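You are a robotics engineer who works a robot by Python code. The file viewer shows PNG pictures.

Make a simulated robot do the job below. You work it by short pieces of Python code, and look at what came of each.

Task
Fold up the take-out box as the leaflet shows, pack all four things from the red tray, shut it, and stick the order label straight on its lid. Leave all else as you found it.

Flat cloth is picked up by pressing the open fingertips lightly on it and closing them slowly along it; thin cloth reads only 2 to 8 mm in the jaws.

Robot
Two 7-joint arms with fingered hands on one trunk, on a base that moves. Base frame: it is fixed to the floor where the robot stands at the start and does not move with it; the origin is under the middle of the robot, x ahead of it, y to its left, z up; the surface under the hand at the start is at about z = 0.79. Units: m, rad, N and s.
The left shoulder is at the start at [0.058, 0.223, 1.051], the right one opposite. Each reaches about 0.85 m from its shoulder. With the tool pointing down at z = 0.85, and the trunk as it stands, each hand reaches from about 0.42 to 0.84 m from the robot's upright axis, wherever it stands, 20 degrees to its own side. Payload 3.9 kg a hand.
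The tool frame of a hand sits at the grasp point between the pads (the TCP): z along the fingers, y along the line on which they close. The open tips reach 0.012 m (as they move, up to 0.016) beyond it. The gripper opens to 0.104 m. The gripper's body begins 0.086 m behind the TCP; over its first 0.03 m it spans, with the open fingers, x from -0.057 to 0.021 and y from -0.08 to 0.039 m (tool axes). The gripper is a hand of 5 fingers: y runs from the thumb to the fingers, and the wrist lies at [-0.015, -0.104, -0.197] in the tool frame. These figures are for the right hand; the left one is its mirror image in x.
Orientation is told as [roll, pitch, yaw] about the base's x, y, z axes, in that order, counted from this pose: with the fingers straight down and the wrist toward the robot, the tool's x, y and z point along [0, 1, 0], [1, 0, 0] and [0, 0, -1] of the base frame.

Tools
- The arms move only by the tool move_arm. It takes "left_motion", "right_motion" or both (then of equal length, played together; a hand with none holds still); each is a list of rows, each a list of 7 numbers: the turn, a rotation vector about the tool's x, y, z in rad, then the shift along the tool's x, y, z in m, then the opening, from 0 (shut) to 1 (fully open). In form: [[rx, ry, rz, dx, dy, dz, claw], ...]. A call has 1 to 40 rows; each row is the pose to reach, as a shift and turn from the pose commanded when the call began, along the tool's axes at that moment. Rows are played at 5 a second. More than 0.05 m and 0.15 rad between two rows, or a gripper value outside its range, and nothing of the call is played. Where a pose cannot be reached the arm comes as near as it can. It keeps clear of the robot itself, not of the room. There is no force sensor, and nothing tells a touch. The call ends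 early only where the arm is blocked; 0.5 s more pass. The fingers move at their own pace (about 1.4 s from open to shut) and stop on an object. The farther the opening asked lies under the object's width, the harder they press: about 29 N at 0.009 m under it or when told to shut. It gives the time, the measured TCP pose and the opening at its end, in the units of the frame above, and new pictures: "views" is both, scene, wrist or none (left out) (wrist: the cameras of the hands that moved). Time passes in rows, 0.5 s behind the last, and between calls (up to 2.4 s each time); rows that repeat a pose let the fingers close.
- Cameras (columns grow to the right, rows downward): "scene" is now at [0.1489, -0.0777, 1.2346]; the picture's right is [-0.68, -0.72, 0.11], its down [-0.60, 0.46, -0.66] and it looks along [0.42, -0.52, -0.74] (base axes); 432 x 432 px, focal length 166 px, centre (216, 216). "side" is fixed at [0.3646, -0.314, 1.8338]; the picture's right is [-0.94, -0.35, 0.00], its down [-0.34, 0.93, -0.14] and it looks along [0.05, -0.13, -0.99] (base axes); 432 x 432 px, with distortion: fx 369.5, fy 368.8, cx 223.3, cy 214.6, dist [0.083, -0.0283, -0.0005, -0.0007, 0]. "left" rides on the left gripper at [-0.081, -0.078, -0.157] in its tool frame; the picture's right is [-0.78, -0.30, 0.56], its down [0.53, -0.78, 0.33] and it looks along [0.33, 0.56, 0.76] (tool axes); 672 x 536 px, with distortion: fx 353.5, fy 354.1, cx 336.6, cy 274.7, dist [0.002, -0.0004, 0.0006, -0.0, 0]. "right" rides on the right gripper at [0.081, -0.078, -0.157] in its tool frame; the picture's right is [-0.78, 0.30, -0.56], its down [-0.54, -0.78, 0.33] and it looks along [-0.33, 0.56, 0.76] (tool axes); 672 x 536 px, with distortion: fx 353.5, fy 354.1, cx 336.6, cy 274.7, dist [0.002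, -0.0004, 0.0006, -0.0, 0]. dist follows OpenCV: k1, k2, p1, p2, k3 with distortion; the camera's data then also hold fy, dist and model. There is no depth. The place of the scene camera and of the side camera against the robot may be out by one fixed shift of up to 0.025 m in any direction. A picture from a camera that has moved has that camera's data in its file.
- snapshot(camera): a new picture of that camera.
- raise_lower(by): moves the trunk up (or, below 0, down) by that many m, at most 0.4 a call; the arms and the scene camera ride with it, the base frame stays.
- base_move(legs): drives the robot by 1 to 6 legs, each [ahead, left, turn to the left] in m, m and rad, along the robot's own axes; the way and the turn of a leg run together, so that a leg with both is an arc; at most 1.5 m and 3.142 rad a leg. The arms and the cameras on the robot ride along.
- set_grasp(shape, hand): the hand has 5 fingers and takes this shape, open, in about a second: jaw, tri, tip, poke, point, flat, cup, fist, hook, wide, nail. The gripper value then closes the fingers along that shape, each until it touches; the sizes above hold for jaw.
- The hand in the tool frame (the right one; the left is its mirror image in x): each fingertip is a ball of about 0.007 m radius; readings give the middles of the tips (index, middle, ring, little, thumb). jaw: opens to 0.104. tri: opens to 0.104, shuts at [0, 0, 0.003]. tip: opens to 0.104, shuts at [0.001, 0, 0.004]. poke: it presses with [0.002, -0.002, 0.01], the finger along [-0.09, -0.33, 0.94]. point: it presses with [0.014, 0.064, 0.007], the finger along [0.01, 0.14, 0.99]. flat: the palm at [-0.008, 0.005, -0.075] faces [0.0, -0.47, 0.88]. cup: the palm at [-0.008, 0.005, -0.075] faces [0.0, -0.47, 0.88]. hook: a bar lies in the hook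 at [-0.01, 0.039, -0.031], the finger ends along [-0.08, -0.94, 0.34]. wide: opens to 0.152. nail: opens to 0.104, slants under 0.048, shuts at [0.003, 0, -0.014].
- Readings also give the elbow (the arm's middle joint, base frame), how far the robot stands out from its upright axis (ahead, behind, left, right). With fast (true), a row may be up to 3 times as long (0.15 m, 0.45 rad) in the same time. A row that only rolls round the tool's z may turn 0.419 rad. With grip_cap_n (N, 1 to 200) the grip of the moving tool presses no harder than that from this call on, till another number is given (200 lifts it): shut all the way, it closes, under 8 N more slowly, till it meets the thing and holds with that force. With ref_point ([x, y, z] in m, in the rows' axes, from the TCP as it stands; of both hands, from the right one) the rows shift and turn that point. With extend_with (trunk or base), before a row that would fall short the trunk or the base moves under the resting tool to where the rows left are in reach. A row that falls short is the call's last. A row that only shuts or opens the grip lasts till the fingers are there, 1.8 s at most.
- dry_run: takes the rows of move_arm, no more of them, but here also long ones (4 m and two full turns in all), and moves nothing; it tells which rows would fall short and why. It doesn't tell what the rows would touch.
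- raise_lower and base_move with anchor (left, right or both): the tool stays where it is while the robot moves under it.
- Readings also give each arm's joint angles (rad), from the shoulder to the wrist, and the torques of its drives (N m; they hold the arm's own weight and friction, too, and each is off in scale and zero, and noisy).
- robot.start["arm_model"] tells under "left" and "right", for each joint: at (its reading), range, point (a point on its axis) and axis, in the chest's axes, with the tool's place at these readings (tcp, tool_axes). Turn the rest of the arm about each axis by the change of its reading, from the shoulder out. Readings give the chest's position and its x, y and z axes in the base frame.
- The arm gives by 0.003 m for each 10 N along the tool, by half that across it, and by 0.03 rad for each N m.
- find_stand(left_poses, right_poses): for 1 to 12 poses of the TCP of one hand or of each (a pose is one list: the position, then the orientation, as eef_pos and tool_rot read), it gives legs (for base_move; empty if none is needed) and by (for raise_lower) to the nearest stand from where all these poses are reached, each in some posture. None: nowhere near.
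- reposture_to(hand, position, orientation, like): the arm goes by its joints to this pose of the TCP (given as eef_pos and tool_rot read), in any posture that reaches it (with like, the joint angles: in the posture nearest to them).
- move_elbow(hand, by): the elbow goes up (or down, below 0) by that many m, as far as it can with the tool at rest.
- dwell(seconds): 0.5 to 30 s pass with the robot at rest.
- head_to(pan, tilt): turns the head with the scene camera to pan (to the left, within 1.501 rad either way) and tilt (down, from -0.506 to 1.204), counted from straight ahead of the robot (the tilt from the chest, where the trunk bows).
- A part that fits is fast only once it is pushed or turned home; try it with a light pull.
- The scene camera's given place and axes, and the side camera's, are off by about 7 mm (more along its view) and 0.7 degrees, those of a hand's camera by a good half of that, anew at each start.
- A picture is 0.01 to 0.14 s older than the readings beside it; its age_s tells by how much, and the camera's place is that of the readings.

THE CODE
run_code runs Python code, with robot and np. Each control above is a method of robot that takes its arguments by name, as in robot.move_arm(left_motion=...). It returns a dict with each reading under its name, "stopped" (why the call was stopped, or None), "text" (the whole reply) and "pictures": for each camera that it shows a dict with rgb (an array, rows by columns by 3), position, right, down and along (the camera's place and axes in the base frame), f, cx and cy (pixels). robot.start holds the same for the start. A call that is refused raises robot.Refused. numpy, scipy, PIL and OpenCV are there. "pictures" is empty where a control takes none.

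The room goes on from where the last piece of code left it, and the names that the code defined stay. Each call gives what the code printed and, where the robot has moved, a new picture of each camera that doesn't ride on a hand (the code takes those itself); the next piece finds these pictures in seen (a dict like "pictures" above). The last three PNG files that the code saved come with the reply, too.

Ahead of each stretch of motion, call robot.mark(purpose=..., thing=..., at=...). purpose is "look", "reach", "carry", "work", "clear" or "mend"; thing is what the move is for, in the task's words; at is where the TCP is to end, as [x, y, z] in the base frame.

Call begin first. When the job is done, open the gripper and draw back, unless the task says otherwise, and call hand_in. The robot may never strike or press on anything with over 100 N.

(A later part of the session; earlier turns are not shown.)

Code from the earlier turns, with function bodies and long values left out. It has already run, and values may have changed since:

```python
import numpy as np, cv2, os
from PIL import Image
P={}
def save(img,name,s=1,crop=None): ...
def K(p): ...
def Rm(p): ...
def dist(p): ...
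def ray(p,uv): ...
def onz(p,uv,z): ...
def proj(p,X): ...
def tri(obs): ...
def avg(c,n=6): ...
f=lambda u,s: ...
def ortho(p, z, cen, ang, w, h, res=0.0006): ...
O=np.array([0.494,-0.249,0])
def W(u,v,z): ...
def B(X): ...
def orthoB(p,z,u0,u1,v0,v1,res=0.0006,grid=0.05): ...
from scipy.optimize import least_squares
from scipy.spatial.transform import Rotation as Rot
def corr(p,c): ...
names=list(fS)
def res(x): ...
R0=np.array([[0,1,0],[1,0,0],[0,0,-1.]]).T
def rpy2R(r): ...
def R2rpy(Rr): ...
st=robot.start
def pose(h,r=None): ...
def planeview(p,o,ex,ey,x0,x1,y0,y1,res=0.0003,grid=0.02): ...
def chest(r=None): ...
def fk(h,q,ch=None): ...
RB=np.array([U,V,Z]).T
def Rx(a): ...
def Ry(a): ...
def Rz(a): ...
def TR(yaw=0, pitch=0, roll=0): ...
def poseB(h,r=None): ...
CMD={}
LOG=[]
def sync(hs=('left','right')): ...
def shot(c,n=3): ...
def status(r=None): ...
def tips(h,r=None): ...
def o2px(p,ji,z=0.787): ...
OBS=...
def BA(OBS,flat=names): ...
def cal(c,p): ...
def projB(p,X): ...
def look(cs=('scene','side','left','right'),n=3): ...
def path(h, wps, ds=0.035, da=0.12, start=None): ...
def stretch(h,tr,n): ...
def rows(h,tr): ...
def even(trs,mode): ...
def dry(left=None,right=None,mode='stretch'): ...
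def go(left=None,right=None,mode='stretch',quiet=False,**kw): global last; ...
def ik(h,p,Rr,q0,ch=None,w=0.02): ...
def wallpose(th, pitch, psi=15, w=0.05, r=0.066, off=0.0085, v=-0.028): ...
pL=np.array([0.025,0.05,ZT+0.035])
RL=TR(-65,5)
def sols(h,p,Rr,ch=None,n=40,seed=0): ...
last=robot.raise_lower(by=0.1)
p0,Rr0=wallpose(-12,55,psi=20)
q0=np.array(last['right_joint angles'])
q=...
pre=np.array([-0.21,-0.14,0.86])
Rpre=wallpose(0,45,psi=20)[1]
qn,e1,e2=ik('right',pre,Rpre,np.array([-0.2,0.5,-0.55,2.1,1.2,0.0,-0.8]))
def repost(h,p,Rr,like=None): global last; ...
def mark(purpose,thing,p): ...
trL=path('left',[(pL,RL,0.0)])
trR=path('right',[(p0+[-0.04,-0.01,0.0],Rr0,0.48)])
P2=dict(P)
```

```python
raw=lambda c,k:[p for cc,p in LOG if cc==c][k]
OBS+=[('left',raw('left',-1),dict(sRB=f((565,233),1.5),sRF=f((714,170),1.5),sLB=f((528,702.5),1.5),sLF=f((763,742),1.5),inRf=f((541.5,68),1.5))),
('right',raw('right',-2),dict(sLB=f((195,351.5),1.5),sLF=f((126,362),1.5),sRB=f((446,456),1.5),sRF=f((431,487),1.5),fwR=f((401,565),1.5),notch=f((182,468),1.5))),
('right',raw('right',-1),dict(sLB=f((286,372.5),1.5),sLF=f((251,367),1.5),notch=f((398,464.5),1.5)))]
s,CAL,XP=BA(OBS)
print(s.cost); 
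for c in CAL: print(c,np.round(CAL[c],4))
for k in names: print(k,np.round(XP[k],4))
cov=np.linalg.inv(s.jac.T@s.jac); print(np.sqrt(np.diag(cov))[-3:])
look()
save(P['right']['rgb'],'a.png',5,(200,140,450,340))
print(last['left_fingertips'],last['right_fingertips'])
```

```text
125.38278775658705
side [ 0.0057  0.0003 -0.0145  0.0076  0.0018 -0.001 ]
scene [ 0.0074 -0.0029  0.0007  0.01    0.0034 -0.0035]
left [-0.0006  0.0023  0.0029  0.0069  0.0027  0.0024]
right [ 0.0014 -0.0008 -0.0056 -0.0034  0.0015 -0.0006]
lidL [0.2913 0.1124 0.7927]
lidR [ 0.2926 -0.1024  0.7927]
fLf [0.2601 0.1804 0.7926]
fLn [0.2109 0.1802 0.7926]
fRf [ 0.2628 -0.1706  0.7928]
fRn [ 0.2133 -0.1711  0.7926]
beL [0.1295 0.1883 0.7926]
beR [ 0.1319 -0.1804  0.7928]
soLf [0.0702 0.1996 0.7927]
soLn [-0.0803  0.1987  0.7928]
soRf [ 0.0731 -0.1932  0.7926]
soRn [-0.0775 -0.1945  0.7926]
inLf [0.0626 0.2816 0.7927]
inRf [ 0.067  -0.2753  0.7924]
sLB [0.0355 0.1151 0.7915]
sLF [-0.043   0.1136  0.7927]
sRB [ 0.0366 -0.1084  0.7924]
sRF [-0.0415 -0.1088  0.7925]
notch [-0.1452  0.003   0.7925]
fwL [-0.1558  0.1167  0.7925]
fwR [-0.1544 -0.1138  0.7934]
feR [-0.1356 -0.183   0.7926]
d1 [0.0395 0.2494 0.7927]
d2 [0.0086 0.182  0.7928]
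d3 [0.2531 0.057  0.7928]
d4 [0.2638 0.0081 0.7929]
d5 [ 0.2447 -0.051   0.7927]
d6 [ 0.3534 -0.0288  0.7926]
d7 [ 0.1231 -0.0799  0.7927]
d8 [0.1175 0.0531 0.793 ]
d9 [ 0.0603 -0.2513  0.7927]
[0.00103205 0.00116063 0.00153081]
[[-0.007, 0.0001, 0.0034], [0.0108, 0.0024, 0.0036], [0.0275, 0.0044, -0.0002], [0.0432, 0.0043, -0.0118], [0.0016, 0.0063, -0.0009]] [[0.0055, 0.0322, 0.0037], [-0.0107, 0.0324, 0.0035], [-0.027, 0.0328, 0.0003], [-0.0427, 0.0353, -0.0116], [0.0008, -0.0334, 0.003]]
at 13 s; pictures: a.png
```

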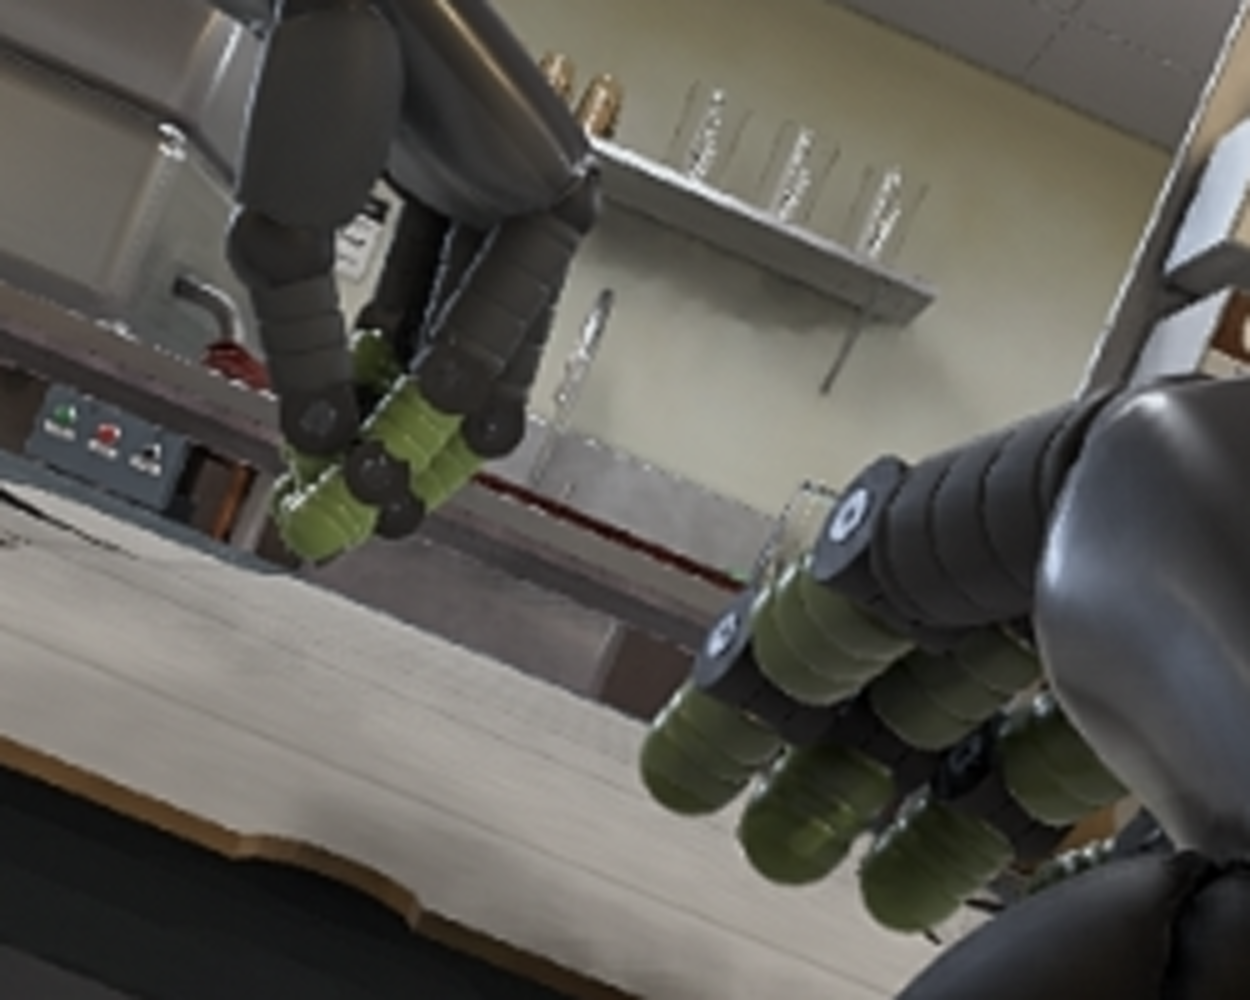

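```python
ZT=0.792
def blend(h,k=0.6):
    p,Rr=poseB(h); CMD[h]=(CMD[h][0]+k*(p-CMD[h][0]),Rot.from_rotvec(k*Rot.from_matrix(Rr@CMD[h][1].T).as_rotvec()).as_matrix()@CMD[h][1])
blend('left',0.7); blend('right',0.3)
def jac(h,r=None):
    r=r or last; o=fk(h,r[h+'_joint angles'],chest(r))
    return (np.cross(o[3],o[0]-o[2])@RB)   # 7x3 in table frame
def force(h,ref,r=None):
    r=r or last; d=np.array(r[h+'_joint torques'])-np.array(ref[h+'_joint torques']); J=jac(h,r)
    w=1/np.array([0.8,0.8,0.5,0.4,0.15,0.15,0.1])
    return np.round(np.linalg.lstsq(J*w[:,None],d*w,rcond=None)[0],1)   # force the hand exerts
ref=last
p0,Rr0=wallpose(-12,55,psi=20)
mark('reach','base of the take-out box',(0.025,0.05,0.80))
go(path('left',[((0.025,0.05,0.808),None,0.1,2),((0.025,0.05,0.8005),None,0.1,3)]),path('right',[(p0,Rr0,0.48,5)]))
print(force('left',ref),tips('left'),last['left_fingertips'])
```

```text
EXTRA ["left joints allow a turn about the tool's z of: [0.873, -2.793]", "right joints allow a turn about the tool's z of: [0.873, -5.411]"]
t 14.7 stopped None
left pos [0.0255 0.0499 0.8019] err [ 0.5 -0.1  1.4] rot err [-0.2 -0.1 -0. ] w 0.0067 elbow [-0.26  0.34  0.99] 
    q [1.035, 0.37, -1.07, 1.199, 1.347, -0.937, -0.574] tau [16.13, -0.87, 4.92, 4.08, 0.07, 0.45, -0.13]
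right pos [-0.1229 -0.0283  0.7964] err [-0.9  0.3  0.1] rot err [-0.   0.1 -0.1] w 0.0497 elbow [-0.55 -0.32  0.85] 
    q [-0.077, 0.394, -0.723, 1.874, 1.543, 0.511, -1.143] tau [4.53, 0.99, 1.47, 4.46, -0.53, 0.33, -0.04]
[ 0.  -1.2 -2.7] [[0.02140507 0.04283746 0.80064178]
 [0.0385832  0.04835445 0.80017821]
 [0.05582173 0.04971072 0.80300019]
 [0.07033764 0.05641061 0.81568285]
 [0.02791543 0.04613869 0.80514702]] [[-0.0067, 0.0045, 0.0017], [0.0112, 0.0067, 0.0024], [0.0274, 0.013, 0.0002], [0.0434, 0.0143, -0.0124], [0.0006, 0.0047, -0.0028]]
at 15 s; pictures: scene, side
```

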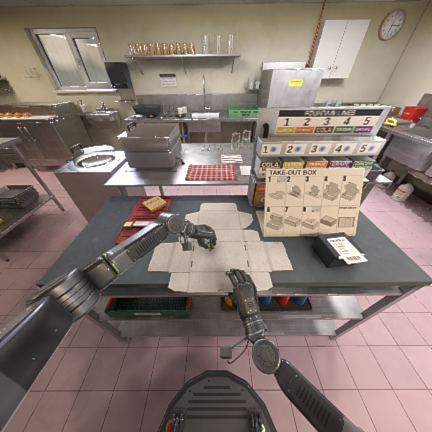

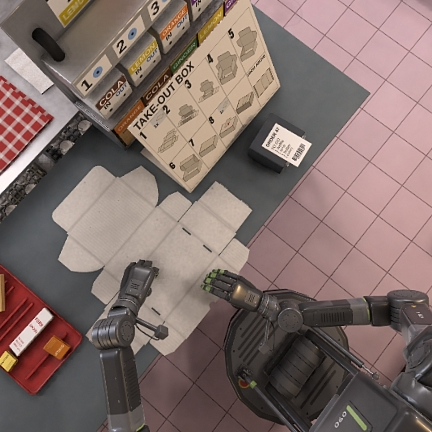

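```python
def go_extra_filter(): pass
st['left joints allow a turn about the tool\'s z of']=0; st['right joints allow a turn about the tool\'s z of']=0
def fw(th): 
    p,Rr=wallpose(th,55-max(th,0)*60/115,psi=20); return (p,Rr,0.48,1)
trR=path('right',[fw(t) for t in np.arange(-6,111,7.25)])
trL=path('left',[((0.025,0.05,0.798),None,0.1,1)])
r=dry(trL,trR,mode='pad')
if 'every row' in r['text']:
    mark('work','front wall of the take-out box',trR[-1][0])
    go(trL,trR,mode='pad')
    print(force('left',ref),tips('left'),tips('right'))
    look()
    save(P['left']['rgb'],'a.png',1.5);save(P['right']['rgb'],'b.png',1.5);save(P['side']['rgb'],'c.png',4,(30,140,300,400))
```

```text
17 rows: every row is in reach
left fingertips at the last pose, as now bent (base frame): [[0.528, -0.215, 0.797], [0.546, -0.215, 0.798], [0.562, -0.221, 0.8], [0.578, -0.22, 0.812], [0.536, -0.215, 0.802]]
right fingertips at the last pose, as now bent (base frame): [[0.489, -0.27, 0.854], [0.483, -0.285, 0.848], [0.479, -0.301, 0.846], [0.475, -0.32, 0.852], [0.426, -0.254, 0.855]]
t 20.6 stopped None
left pos [0.0293 0.0477 0.8067] err [ 4.3 -2.3  8.7] rot err [-0.3 -0.4  0. ] w 0.0112 elbow [-0.26  0.34  1.  ] 
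    q [1.042, 0.367, -1.066, 1.197, 1.347, -0.937, -0.572] tau [9.53, 1.62, 0.59, 1.58, -0.51, -1.57, -0.22]
right pos [-0.0302 -0.0282  0.8563] err [-0.9  0.5 -0.2] rot err [0.1 0.  0.1] w 0.0494 elbow [-0.34 -0.26  0.89] 
    q [0.588, 0.208, -0.504, 1.803, 0.372, -1.477, 0.742] tau [16.0, 0.12, 3.22, 3.42, -0.61, 1.95, 0.02]
[ -4.3   2.1 -12.2] [[0.02946238 0.03380514 0.80353996]
 [0.04467259 0.04139785 0.80506971]
 [0.05955812 0.04754538 0.80792083]
 [0.07402155 0.05426813 0.82065127]
 [0.022589   0.05848543 0.80200062]] [[ 0.00187791 -0.0217266   0.85335966]
 [ 0.00187285 -0.03701304  0.84798892]
 [ 0.00218601 -0.05342169  0.84539117]
 [ 0.00495234 -0.07224663  0.85107613]
 [-0.06200763 -0.02545036  0.85492852]]
at 21 s; pictures: scene, side, a.png, b.png, c.png
```

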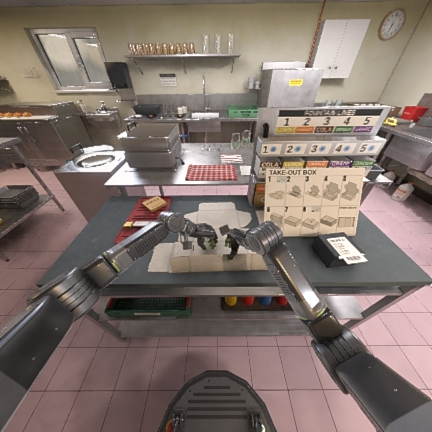

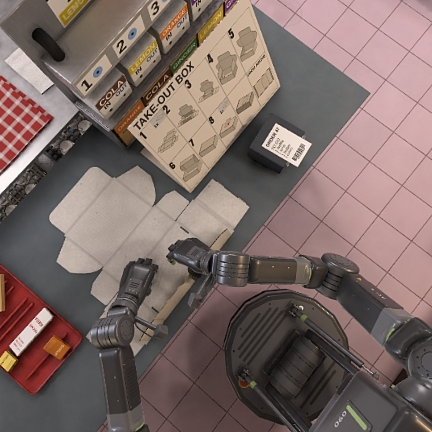

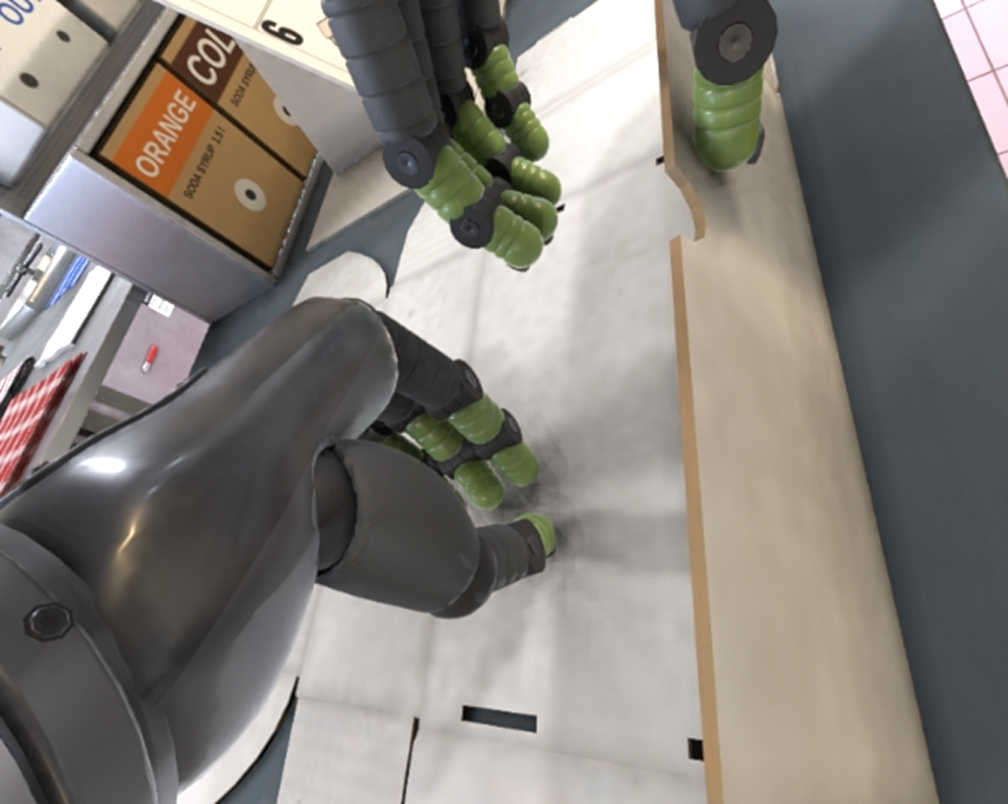

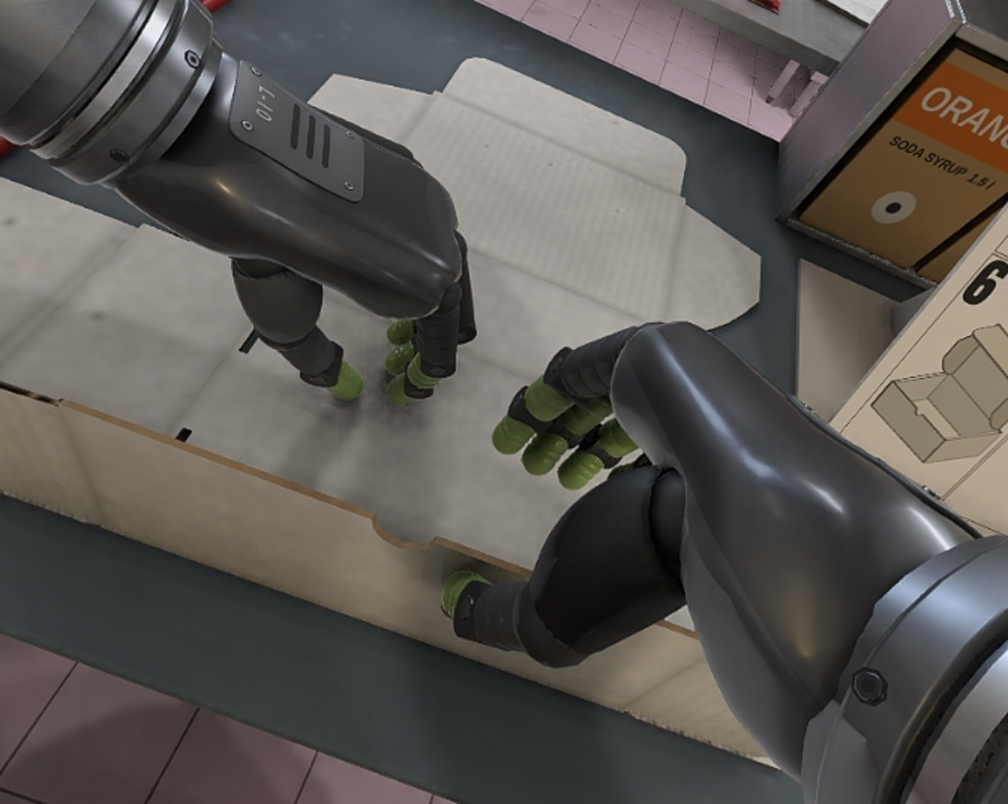

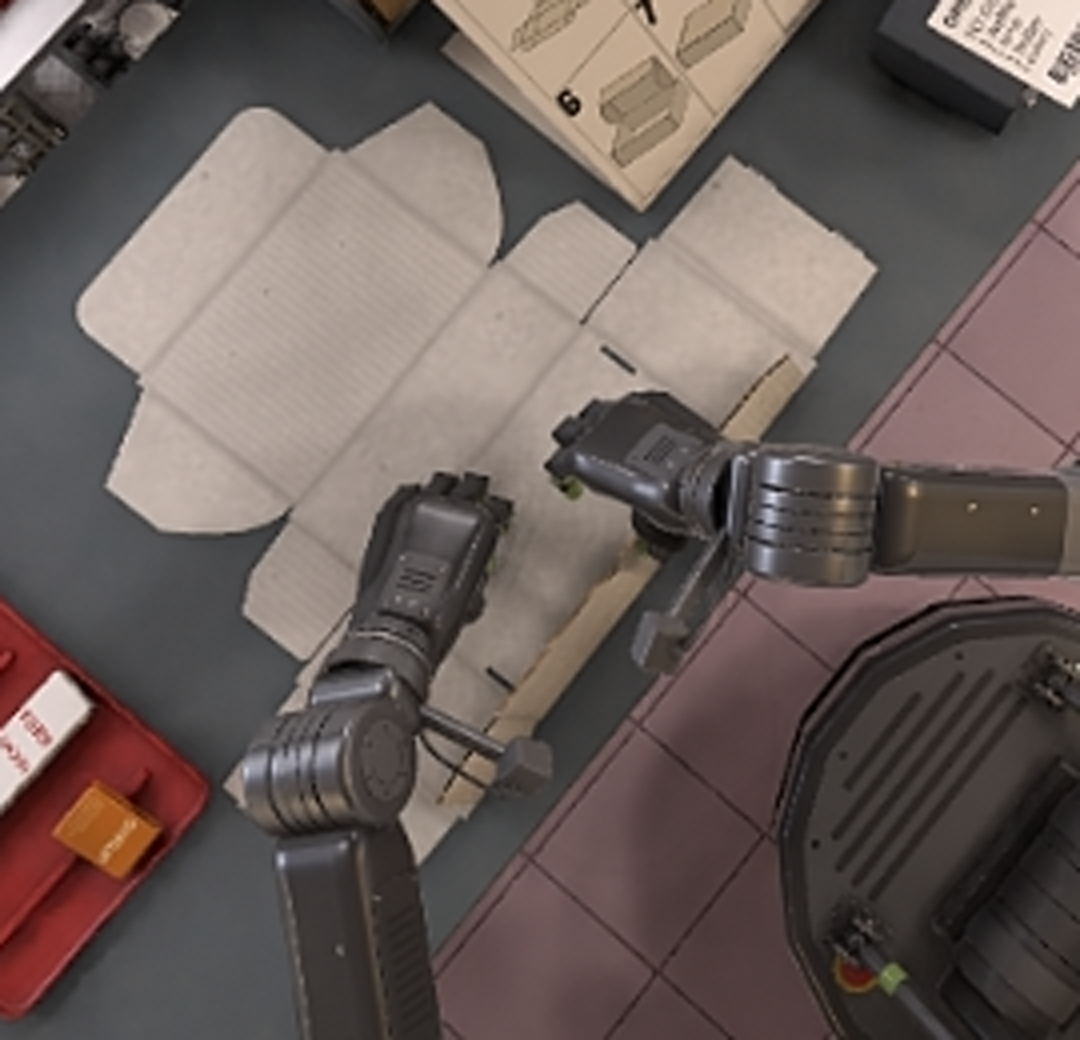

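```python
D=0.0740; Wd=0.1165; HF=0.1515
def mir(poly,s): return [(u,v*s) for u,v in poly]
PAN={'base':(None,None,None,[(-D,-Wd),(-D,Wd),(D,Wd),(D,-Wd)])}
PAN['front']=('base',(-D,0),(0,1,0),[(-D,-0.1153),(-HF,-0.1153),(-HF,-0.0095),(-0.148,-0.009),(-0.1435,-0.0055),(-0.1417,0),(-0.1435,0.0055),(-0.148,0.009),(-HF,0.0095),(-HF,0.1153),(-D,0.1153)])
PAN['back']=('base',(D,0),(0,-1,0),[(D,-0.1153),(0.1522,-0.1153),(0.1522,0.1153),(D,0.1153)])
PAN['lid']=('back',(0.1525,0),(0,-1,0),[(0.1525,-0.1074),(0.2955,-0.1074),(0.2955,0.1074),(0.1525,0.1074)])
PAN['tuck']=('lid',(0.296,0),(0,-1,0),[(0.296,-0.1025),(0.348,-0.1025),(0.361,-0.097),(0.367,-0.084),(0.367,0.084),(0.361,0.097),(0.348,0.1025),(0.296,0.1025)])
ear=[(0.0775,0.1153),(0.0775,0.181),(0.081,0.1843),(0.1343,0.1843),(0.1468,0.160),(0.150,0.1153)]
for n,s in (('L',1),('R',-1)):
    PAN['be'+n]=('back',(0,0.1145*s),(s,0,0),mir(ear,s))
    PAN['fe'+n]=('front',(0,0.1145*s),(s,0,0),mir([(-u,v) for u,v in ear],s))
    PAN['so'+n]=('base',(0,Wd*s),(s,0,0),mir([(-0.0753,Wd),(-0.0753,0.1965),(0.0753,0.1965),(0.0753,Wd)],s))
    PAN['sp'+n]=('so'+n,(0,0.1965*s),(s,0,0),mir([(-0.0715,0.1965),(-0.0715,0.2025),(0.0715,0.2025),(0.0715,0.1965)],s))
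    PAN['in'+n]=('sp'+n,(0,0.2025*s),(s,0,0),mir([(-0.0715,0.2025),(-0.0684,0.2785),(-0.053,0.2785),(-0.052,0.282),(-0.026,0.282),(-0.025,0.2785),(0.025,0.2785),(0.026,0.282),(0.052,0.282),(0.053,0.2785),(0.0684,0.2785),(0.0715,0.2025)],s))
    PAN['fl'+n]=('lid',(0,0.1065*s),(s,0,0),mir([(0.1545,0.1074),(0.158,0.12),(0.167,0.135),(0.183,0.153),(0.2157,0.1755),(0.265,0.1755),(0.288,0.1074)],s))
BS=dict(u=-0.0035,v=0.003,z=0.792,yaw=0.45,pit=0,rol=0,**{k:0. for k in PAN if k!='base'})
def frames(bs):
    F={'base':(Rz(bs['yaw'])@Ry(bs['pit'])@Rx(bs['rol']),np.array([bs['u'],bs['v'],bs['z']]))}
    for k,(par,pt,ax,poly) in PAN.items():
        if par is None: continue
        Rp,tp=F[par]; pt=np.array([*pt,-0.0005]); Ri=Rot.from_rotvec(np.array(ax)*np.radians(bs[k])).as_matrix()
        F[k]=(Rp@Ri,tp+Rp@(pt-Ri@pt))
    return F
def bp(k,u,v,w=0,bs=None):
    Rp,tp=frames(bs or BS)[k]; return Rp@np.array([u,v,w])+tp
def polys(bs=None):
    F=frames(bs or BS); return {k:np.c_[np.array(PAN[k][3]),np.zeros(len(PAN[k][3]))]@F[k][0].T+F[k][1] for k in PAN}
def overlay(p,s=1.5,bs=None,crop=None,only=None,pts=()):
    im=cv2.resize(p['rgb'],None,fx=s,fy=s,interpolation=cv2.INTER_CUBIC)
    pg=polys(bs)
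    for a in (1,-1):
        for b in (1,-1): pg['s%d%d'%(a,b)]=np.array([bp('base',a*u,b*v,0,bs) for u,v in [(0.024,0.1095),(0.054,0.1095),(0.054,0.1135),(0.024,0.1135)]])
    for k,X in pg.items():
        if only and k not in only: continue
        Xd=np.concatenate([np.linspace(X[i],X[(i+1)%len(X)],8) for i in range(len(X))])
        c=((O+Xd@RB.T)-p['position'])@Rm(p).T; ok=(c[:,2]>0.02)&(np.hypot(c[:,0],c[:,1])<(1.9 if 'dist' not in p else 1.4)*c[:,2])
        uv=(projB(p,Xd)+0.5)*s-0.5
        for i in range(len(uv)-1):
            if ok[i] and ok[i+1]: cv2.line(im,tuple((uv[i]*16).astype(int)),tuple((uv[i+1]*16).astype(int)),(255,0,0) if k[0]!='s' else (0,0,255),1,cv2.LINE_AA,4)
    for X in pts: cv2.drawMarker(im,tuple(((projB(p,X)[0]+0.5)*s).astype(int)),(255,0,255),0,9,1)
    if crop: im=im[int(crop[1]*s):int(crop[3]*s),int(crop[0]*s):int(crop[2]*s)]
    return im
def show(bs=None,ov=True,cs=('left','right','side')):
    for c,n in zip(cs,'abc'):
        s,crop={'left':(1.5,None),'right':(1.5,None),'side':(4,(20,140,300,420)),'scene':(6,(120,150,320,330))}[c]
        Image.fromarray(overlay(P[c],s,bs,crop,only=None if ov else ['none'])).save(n+'.png')
def px(c,xy):
    s,crop={'left':(1.5,(0,0)),'right':(1.5,(0,0)),'side':(4,(20,140)),'scene':(6,(120,150))}[c]
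    return (np.array(xy,float)+0.5)/s-0.5+crop
def fit(obs,keys,upd=True):
    # obs: (cam, panel, u, v, (x,y) in shown picture)
    def res(x):
        bs=dict(BS,**dict(zip(keys,x))); F=frames(bs)
        return np.concatenate([projB(P[c],F[k][0]@np.array([u,v,0])+F[k][1])[0]-px(c,xy) for c,k,u,v,xy in obs])
    s=least_squares(res,[BS[k] for k in keys],x_scale=[0.001 if k in 'uvz' else 1 for k in keys])
    print({k:round(x,4) for k,x in zip(keys,s.x)},'res',np.round(s.fun,1))
    if upd: BS.update(dict(zip(keys,s.x)))
fit([('left','base',0.039,0.1115,(499,718)),('left','front',-HF,0.0095,(671,240)),('right','front',-HF,0.0095,(376,514)),('right','front',-HF,0.1153,(65,399)),('right','lid',0.2955,-0.1074,(686,198)),('right','flL',0.265,0.1755,(333,74)),('right','flR',0.265,-0.1755,(761,257))],['u','v','yaw','front'])
show()
```

```text
{'u': np.float64(-0.0005), 'v': np.float64(0.0026), 'yaw': np.float64(1.9508), 'front': np.float64(108.702)} res [ 1.9  0.4 -3.3 -3.7  0.8 -0.8 -3.8 -2.7 -0.2  2.5 -0.8  1.1  0.   1.7]
at 21 s; pictures: a.png, b.png, c.png
```

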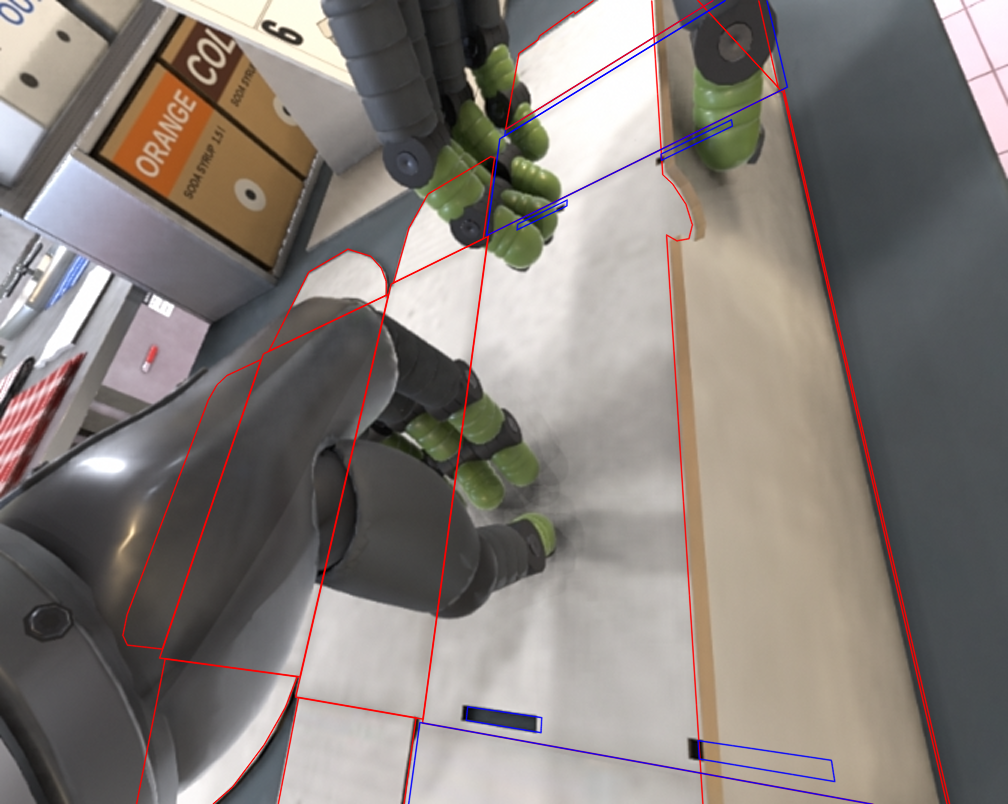

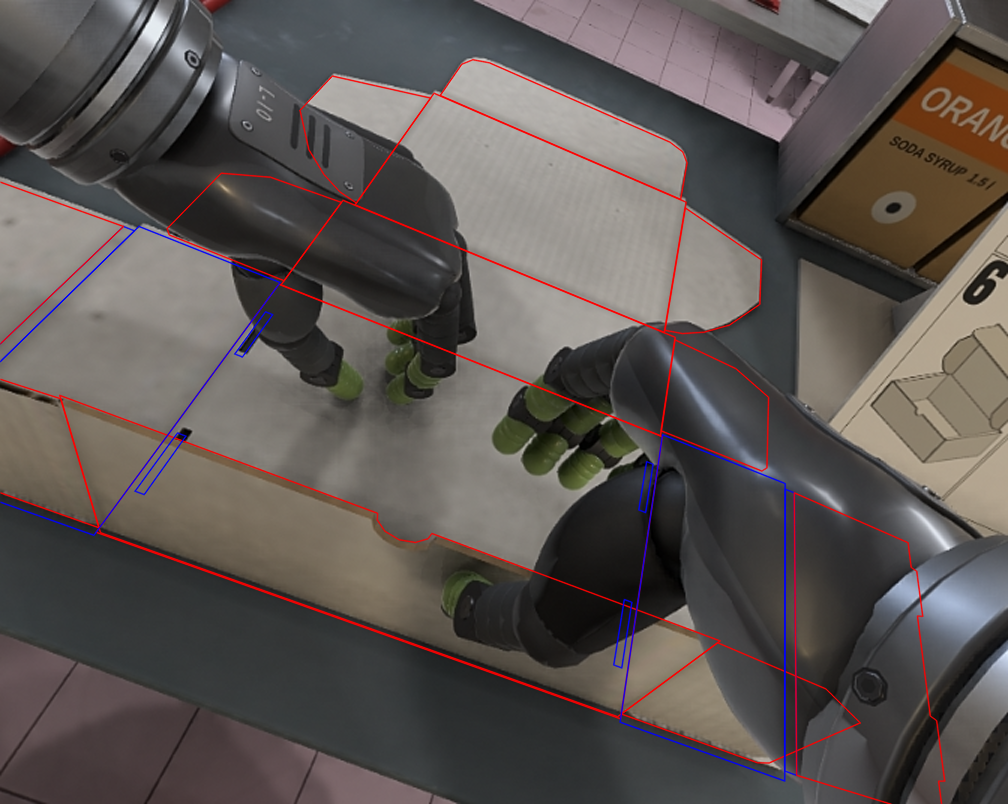

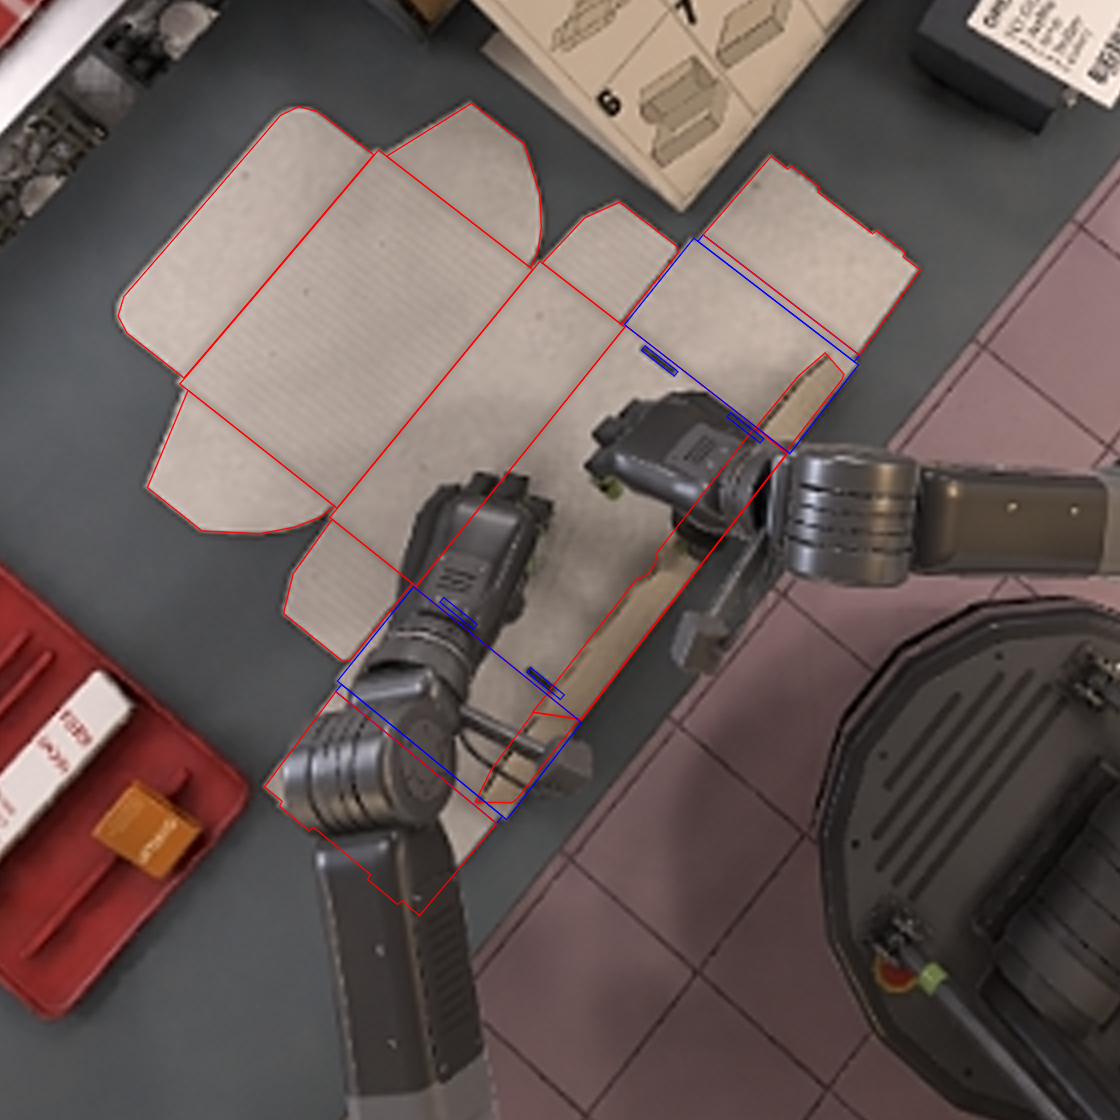

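```python
Rg=Ry(-0)@Rx(10)@R0
pg=np.array([-0.080,-0.028,0.853])
mark('work','front wall of the take-out box',pg)
go(path('left',[((0.025,0.05,0.8015),None,0.1,2)]),path('right',[(pg,Rg,0.48,4)]),mode='pad')
print(force('left',ref),tips('left'),tips('right'))
look(); show(dict(BS,front=90))
```

```text
t 22.1 stopped None
left pos [0.0261 0.0487 0.8076] err [ 1.1 -1.3  6.1] rot err [-0.3 -0.2  0.2] w 0.0099 elbow [-0.26  0.35  1.  ] 
    q [1.042, 0.37, -1.068, 1.204, 1.347, -0.944, -0.564] tau [11.93, 2.24, 2.25, 2.41, -0.67, -0.53, -0.24]
right pos [-0.08   -0.028   0.8547] err [-0.  -0.   1.7] rot err [ 0.1 -0.1 -0. ] w 0.0496 elbow [-0.36 -0.26  0.88] 
    q [0.539, 0.225, -0.634, 1.988, 0.187, -1.634, 0.796] tau [12.7, -1.98, 2.62, 3.21, -0.31, 0.93, -0.01]
[-0.8  1.4 -9.2] [[0.02637442 0.03482621 0.80442592]
 [0.04156732 0.04246003 0.80592276]
 [0.05644309 0.04864649 0.80874041]
 [0.07092135 0.05539745 0.82143902]
 [0.01913342 0.06082402 0.80219393]] [[-0.04782685 -0.02198243  0.85208457]
 [-0.04763213 -0.03796732  0.84944539]
 [-0.0472437  -0.05457608  0.84974274]
 [-0.04477323 -0.07211878  0.85871493]
 [-0.11253023 -0.0275123   0.85187826]]
at 22 s; pictures: scene, side, a.png, b.png, c.png
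```

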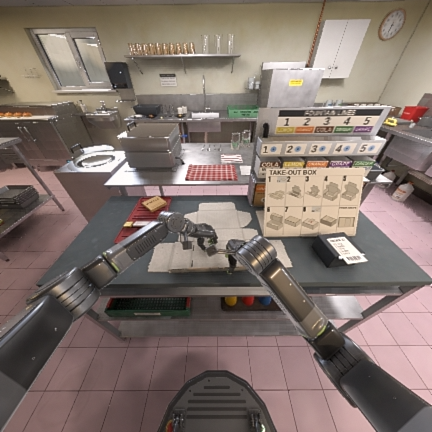

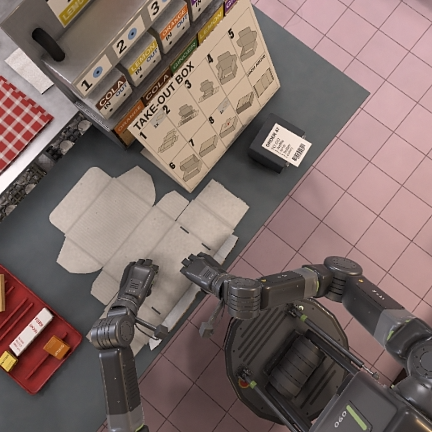

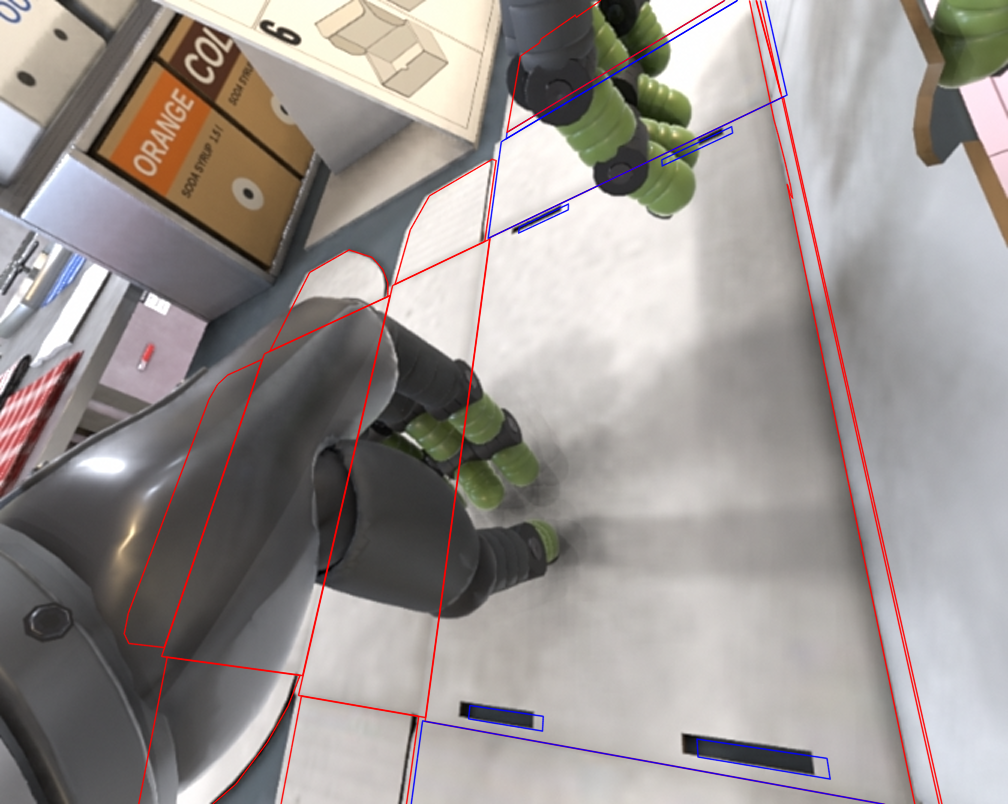

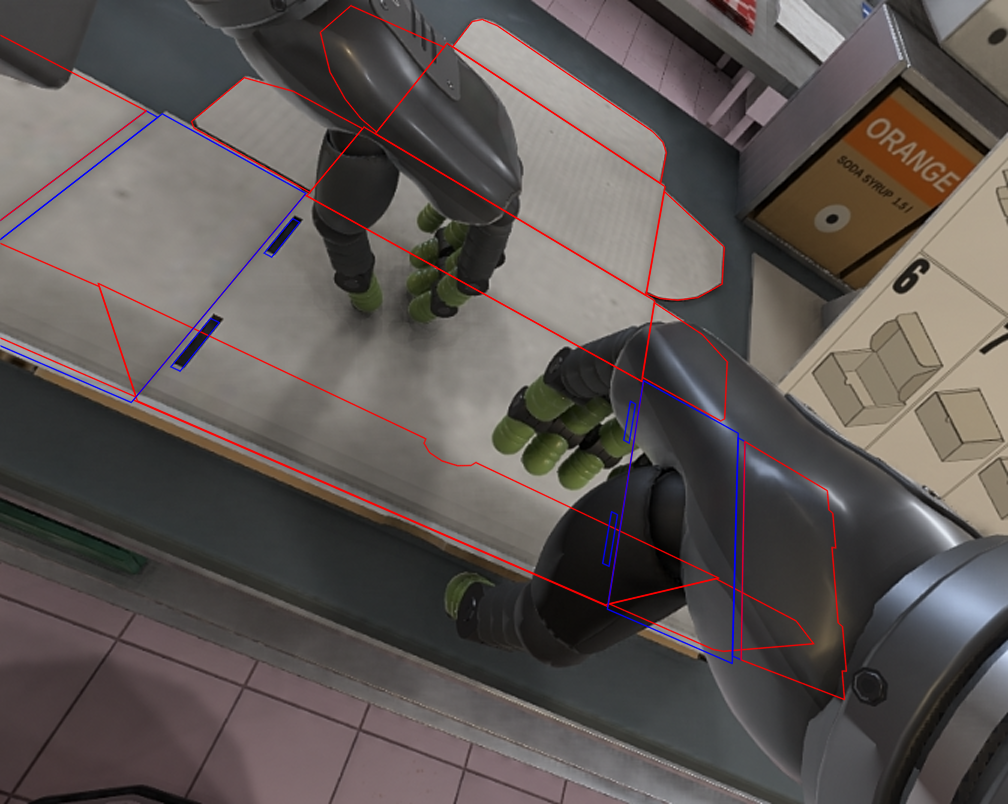

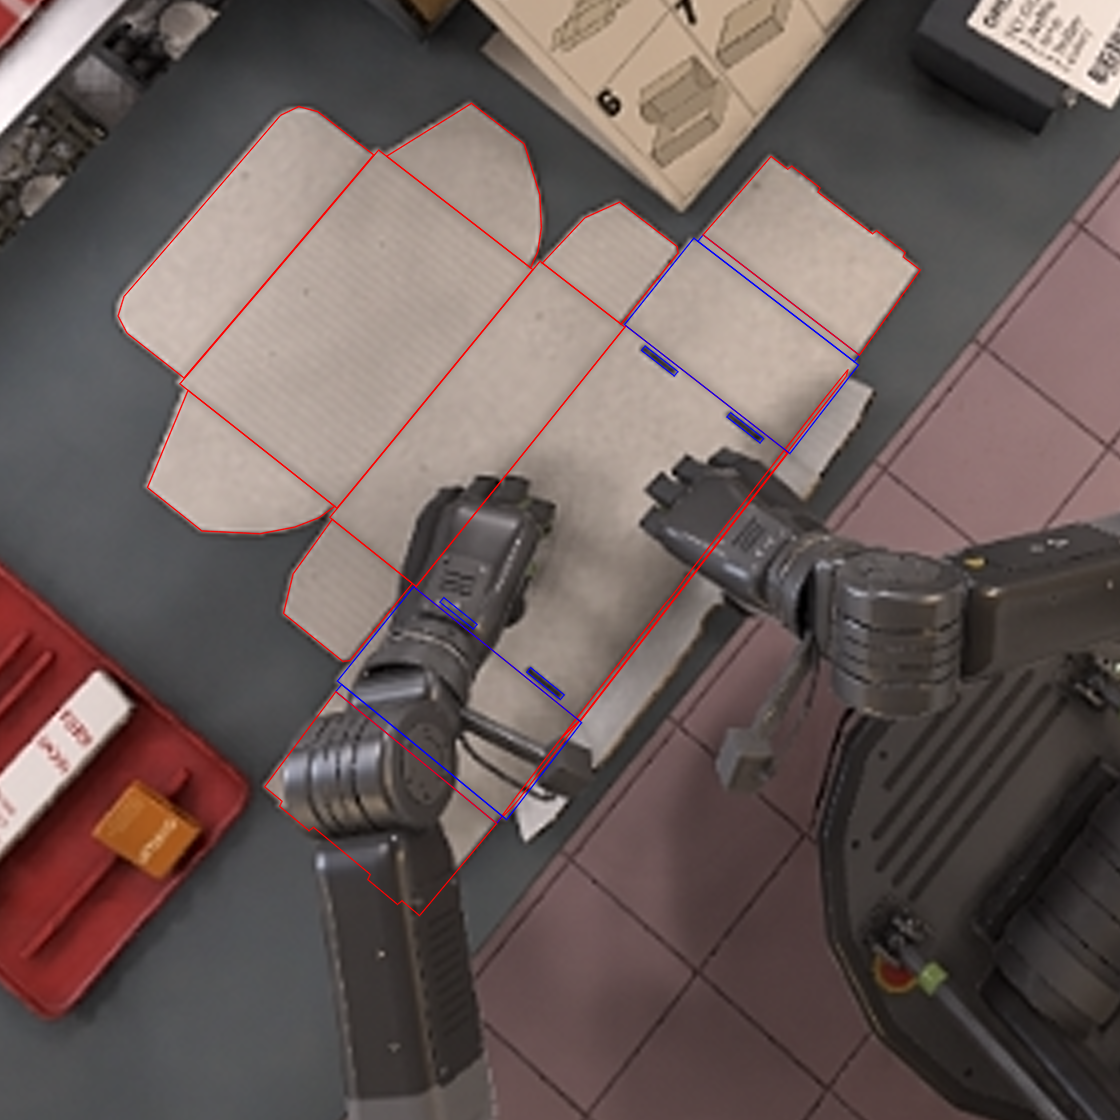

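```python
Rg=Ry(-20)@Rx(10)@R0
pg=np.array([-0.105,-0.028,0.858])
mark('work','front wall of the take-out box',pg)
go(None,path('right',[(pg,Rg,0.9,4)]),mode='pad')
print(tips('right'))
look(); show(dict(BS,front=60))
```

```text
t 23.4 stopped None
left pos [0.0244 0.0499 0.8068] err [-0.6 -0.1  5.3] rot err [0.  0.1 0. ] w 0.0112 elbow [-0.26  0.34  1.  ] 
    q [1.04, 0.372, -1.068, 1.206, 1.346, -0.946, -0.562] tau [12.97, 1.24, 3.08, 2.95, -0.59, 0.15, -0.23]
right pos [-0.1043 -0.0278  0.8591] err [0.7 0.2 1.1] rot err [ 0.1 -0.1 -0.2] w 0.0932 elbow [-0.43 -0.29  0.86] 
    q [0.326, 0.326, -0.756, 2.196, -0.19, -1.361, 0.895] tau [9.24, 0.03, 2.37, 3.28, -0.6, 1.16, 0.02]
[[-0.05247404 -0.02210978  0.87410814]
 [-0.05029796 -0.03798889  0.87203485]
 [-0.05164688 -0.05460448  0.87318056]
 [-0.05776756 -0.07397724  0.88557786]
 [-0.1548834  -0.02743708  0.83670971]]
at 23 s; pictures: scene, side, a.png, b.png, c.png
```

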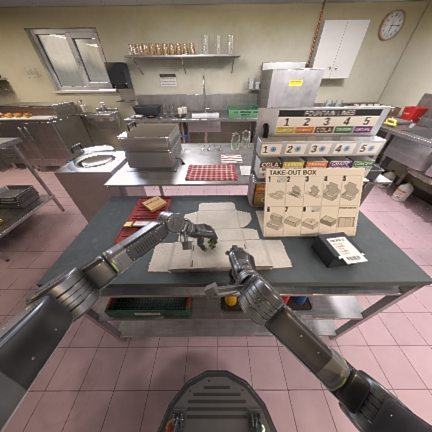

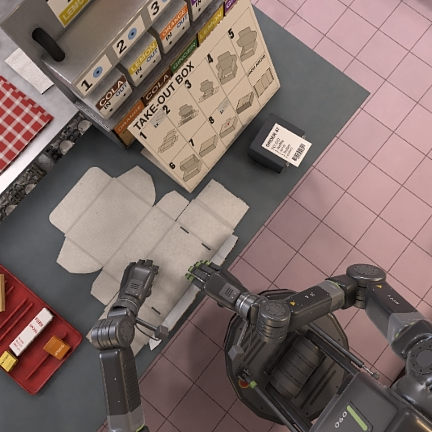

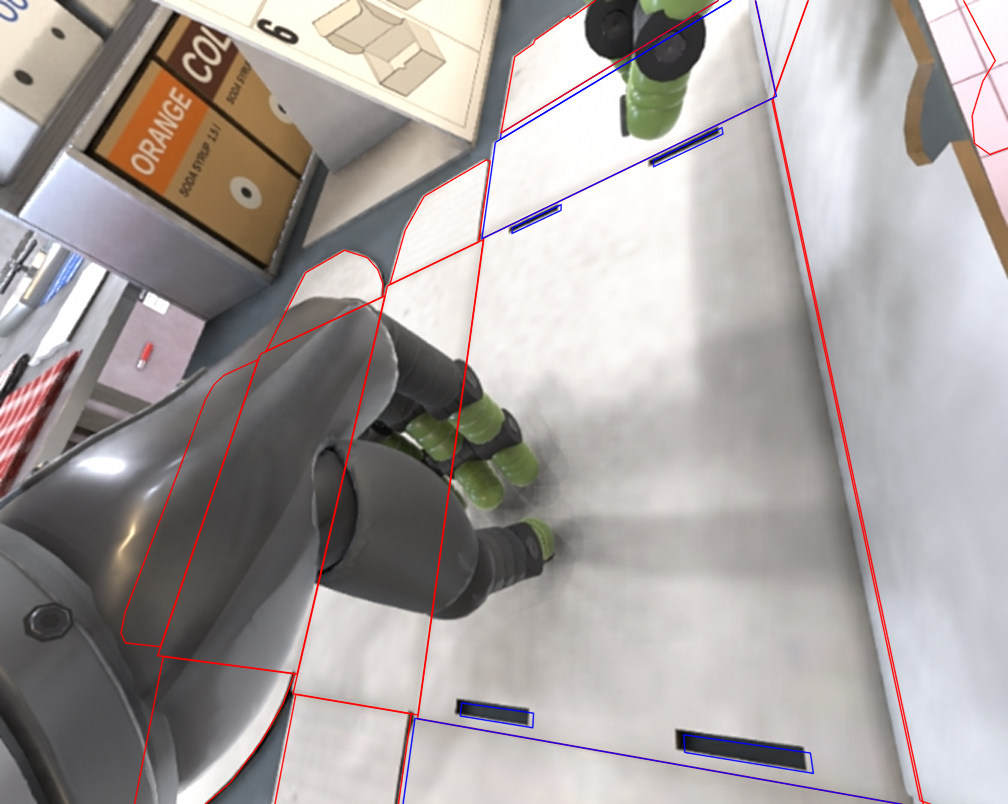

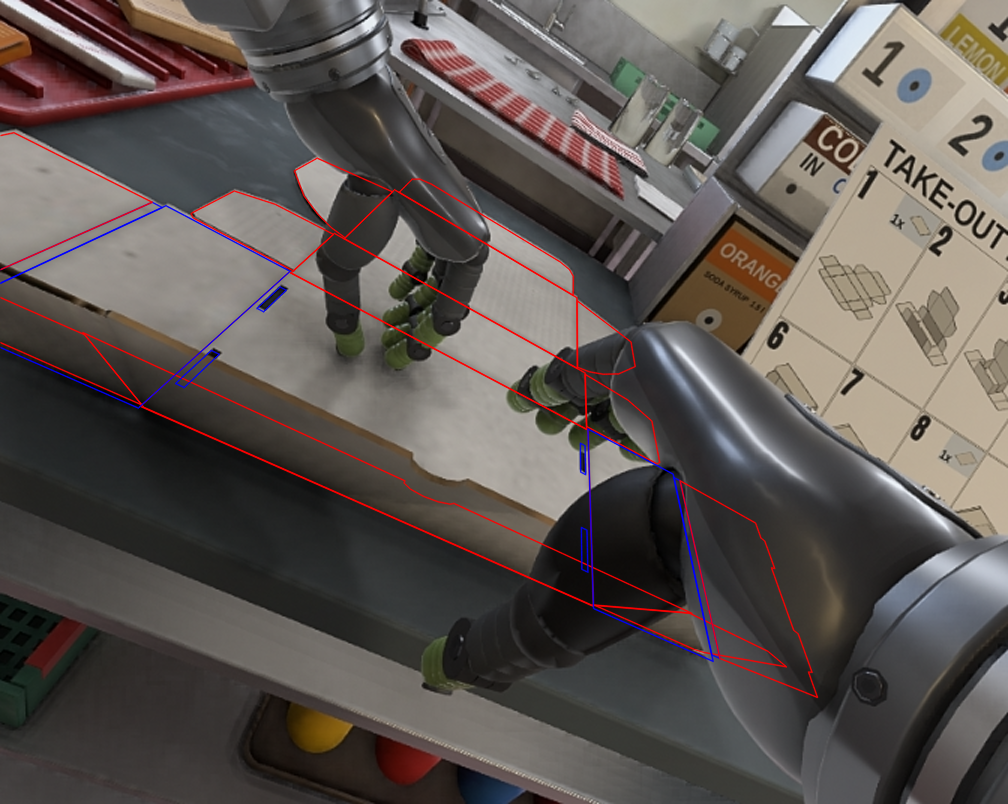

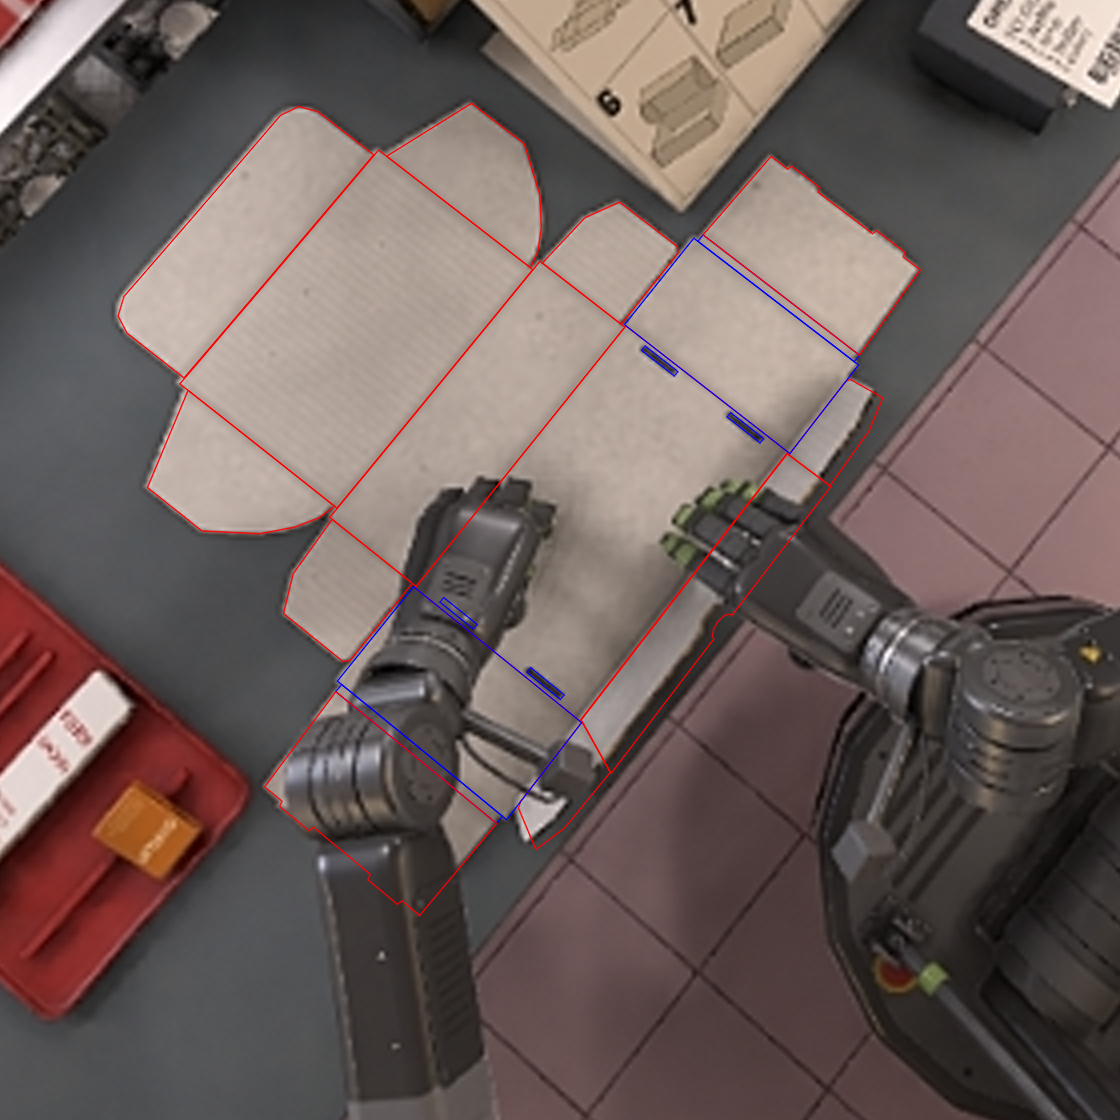

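```python
fit([('left','front',-HF,0.0095,(952,142)),('right','front',-HF,0.0095,(413,453)),('right','front',-HF,-0.0095,(470,480)),('right','front',-HF,0.1153,(82,299))],['front'])
for c in ['left','right']: print(c,np.round(B(P[c]['position']),3))
```

```text
{'front': np.float64(67.9279)} res [ 3.7 -4.5  2.3  0.2 -4.  -2.7 16.2  4.6]
left [-0.085  0.099  0.954]
right [-0.241  0.025  0.994]
at 23 s; pictures: none, as the robot has not moved
```

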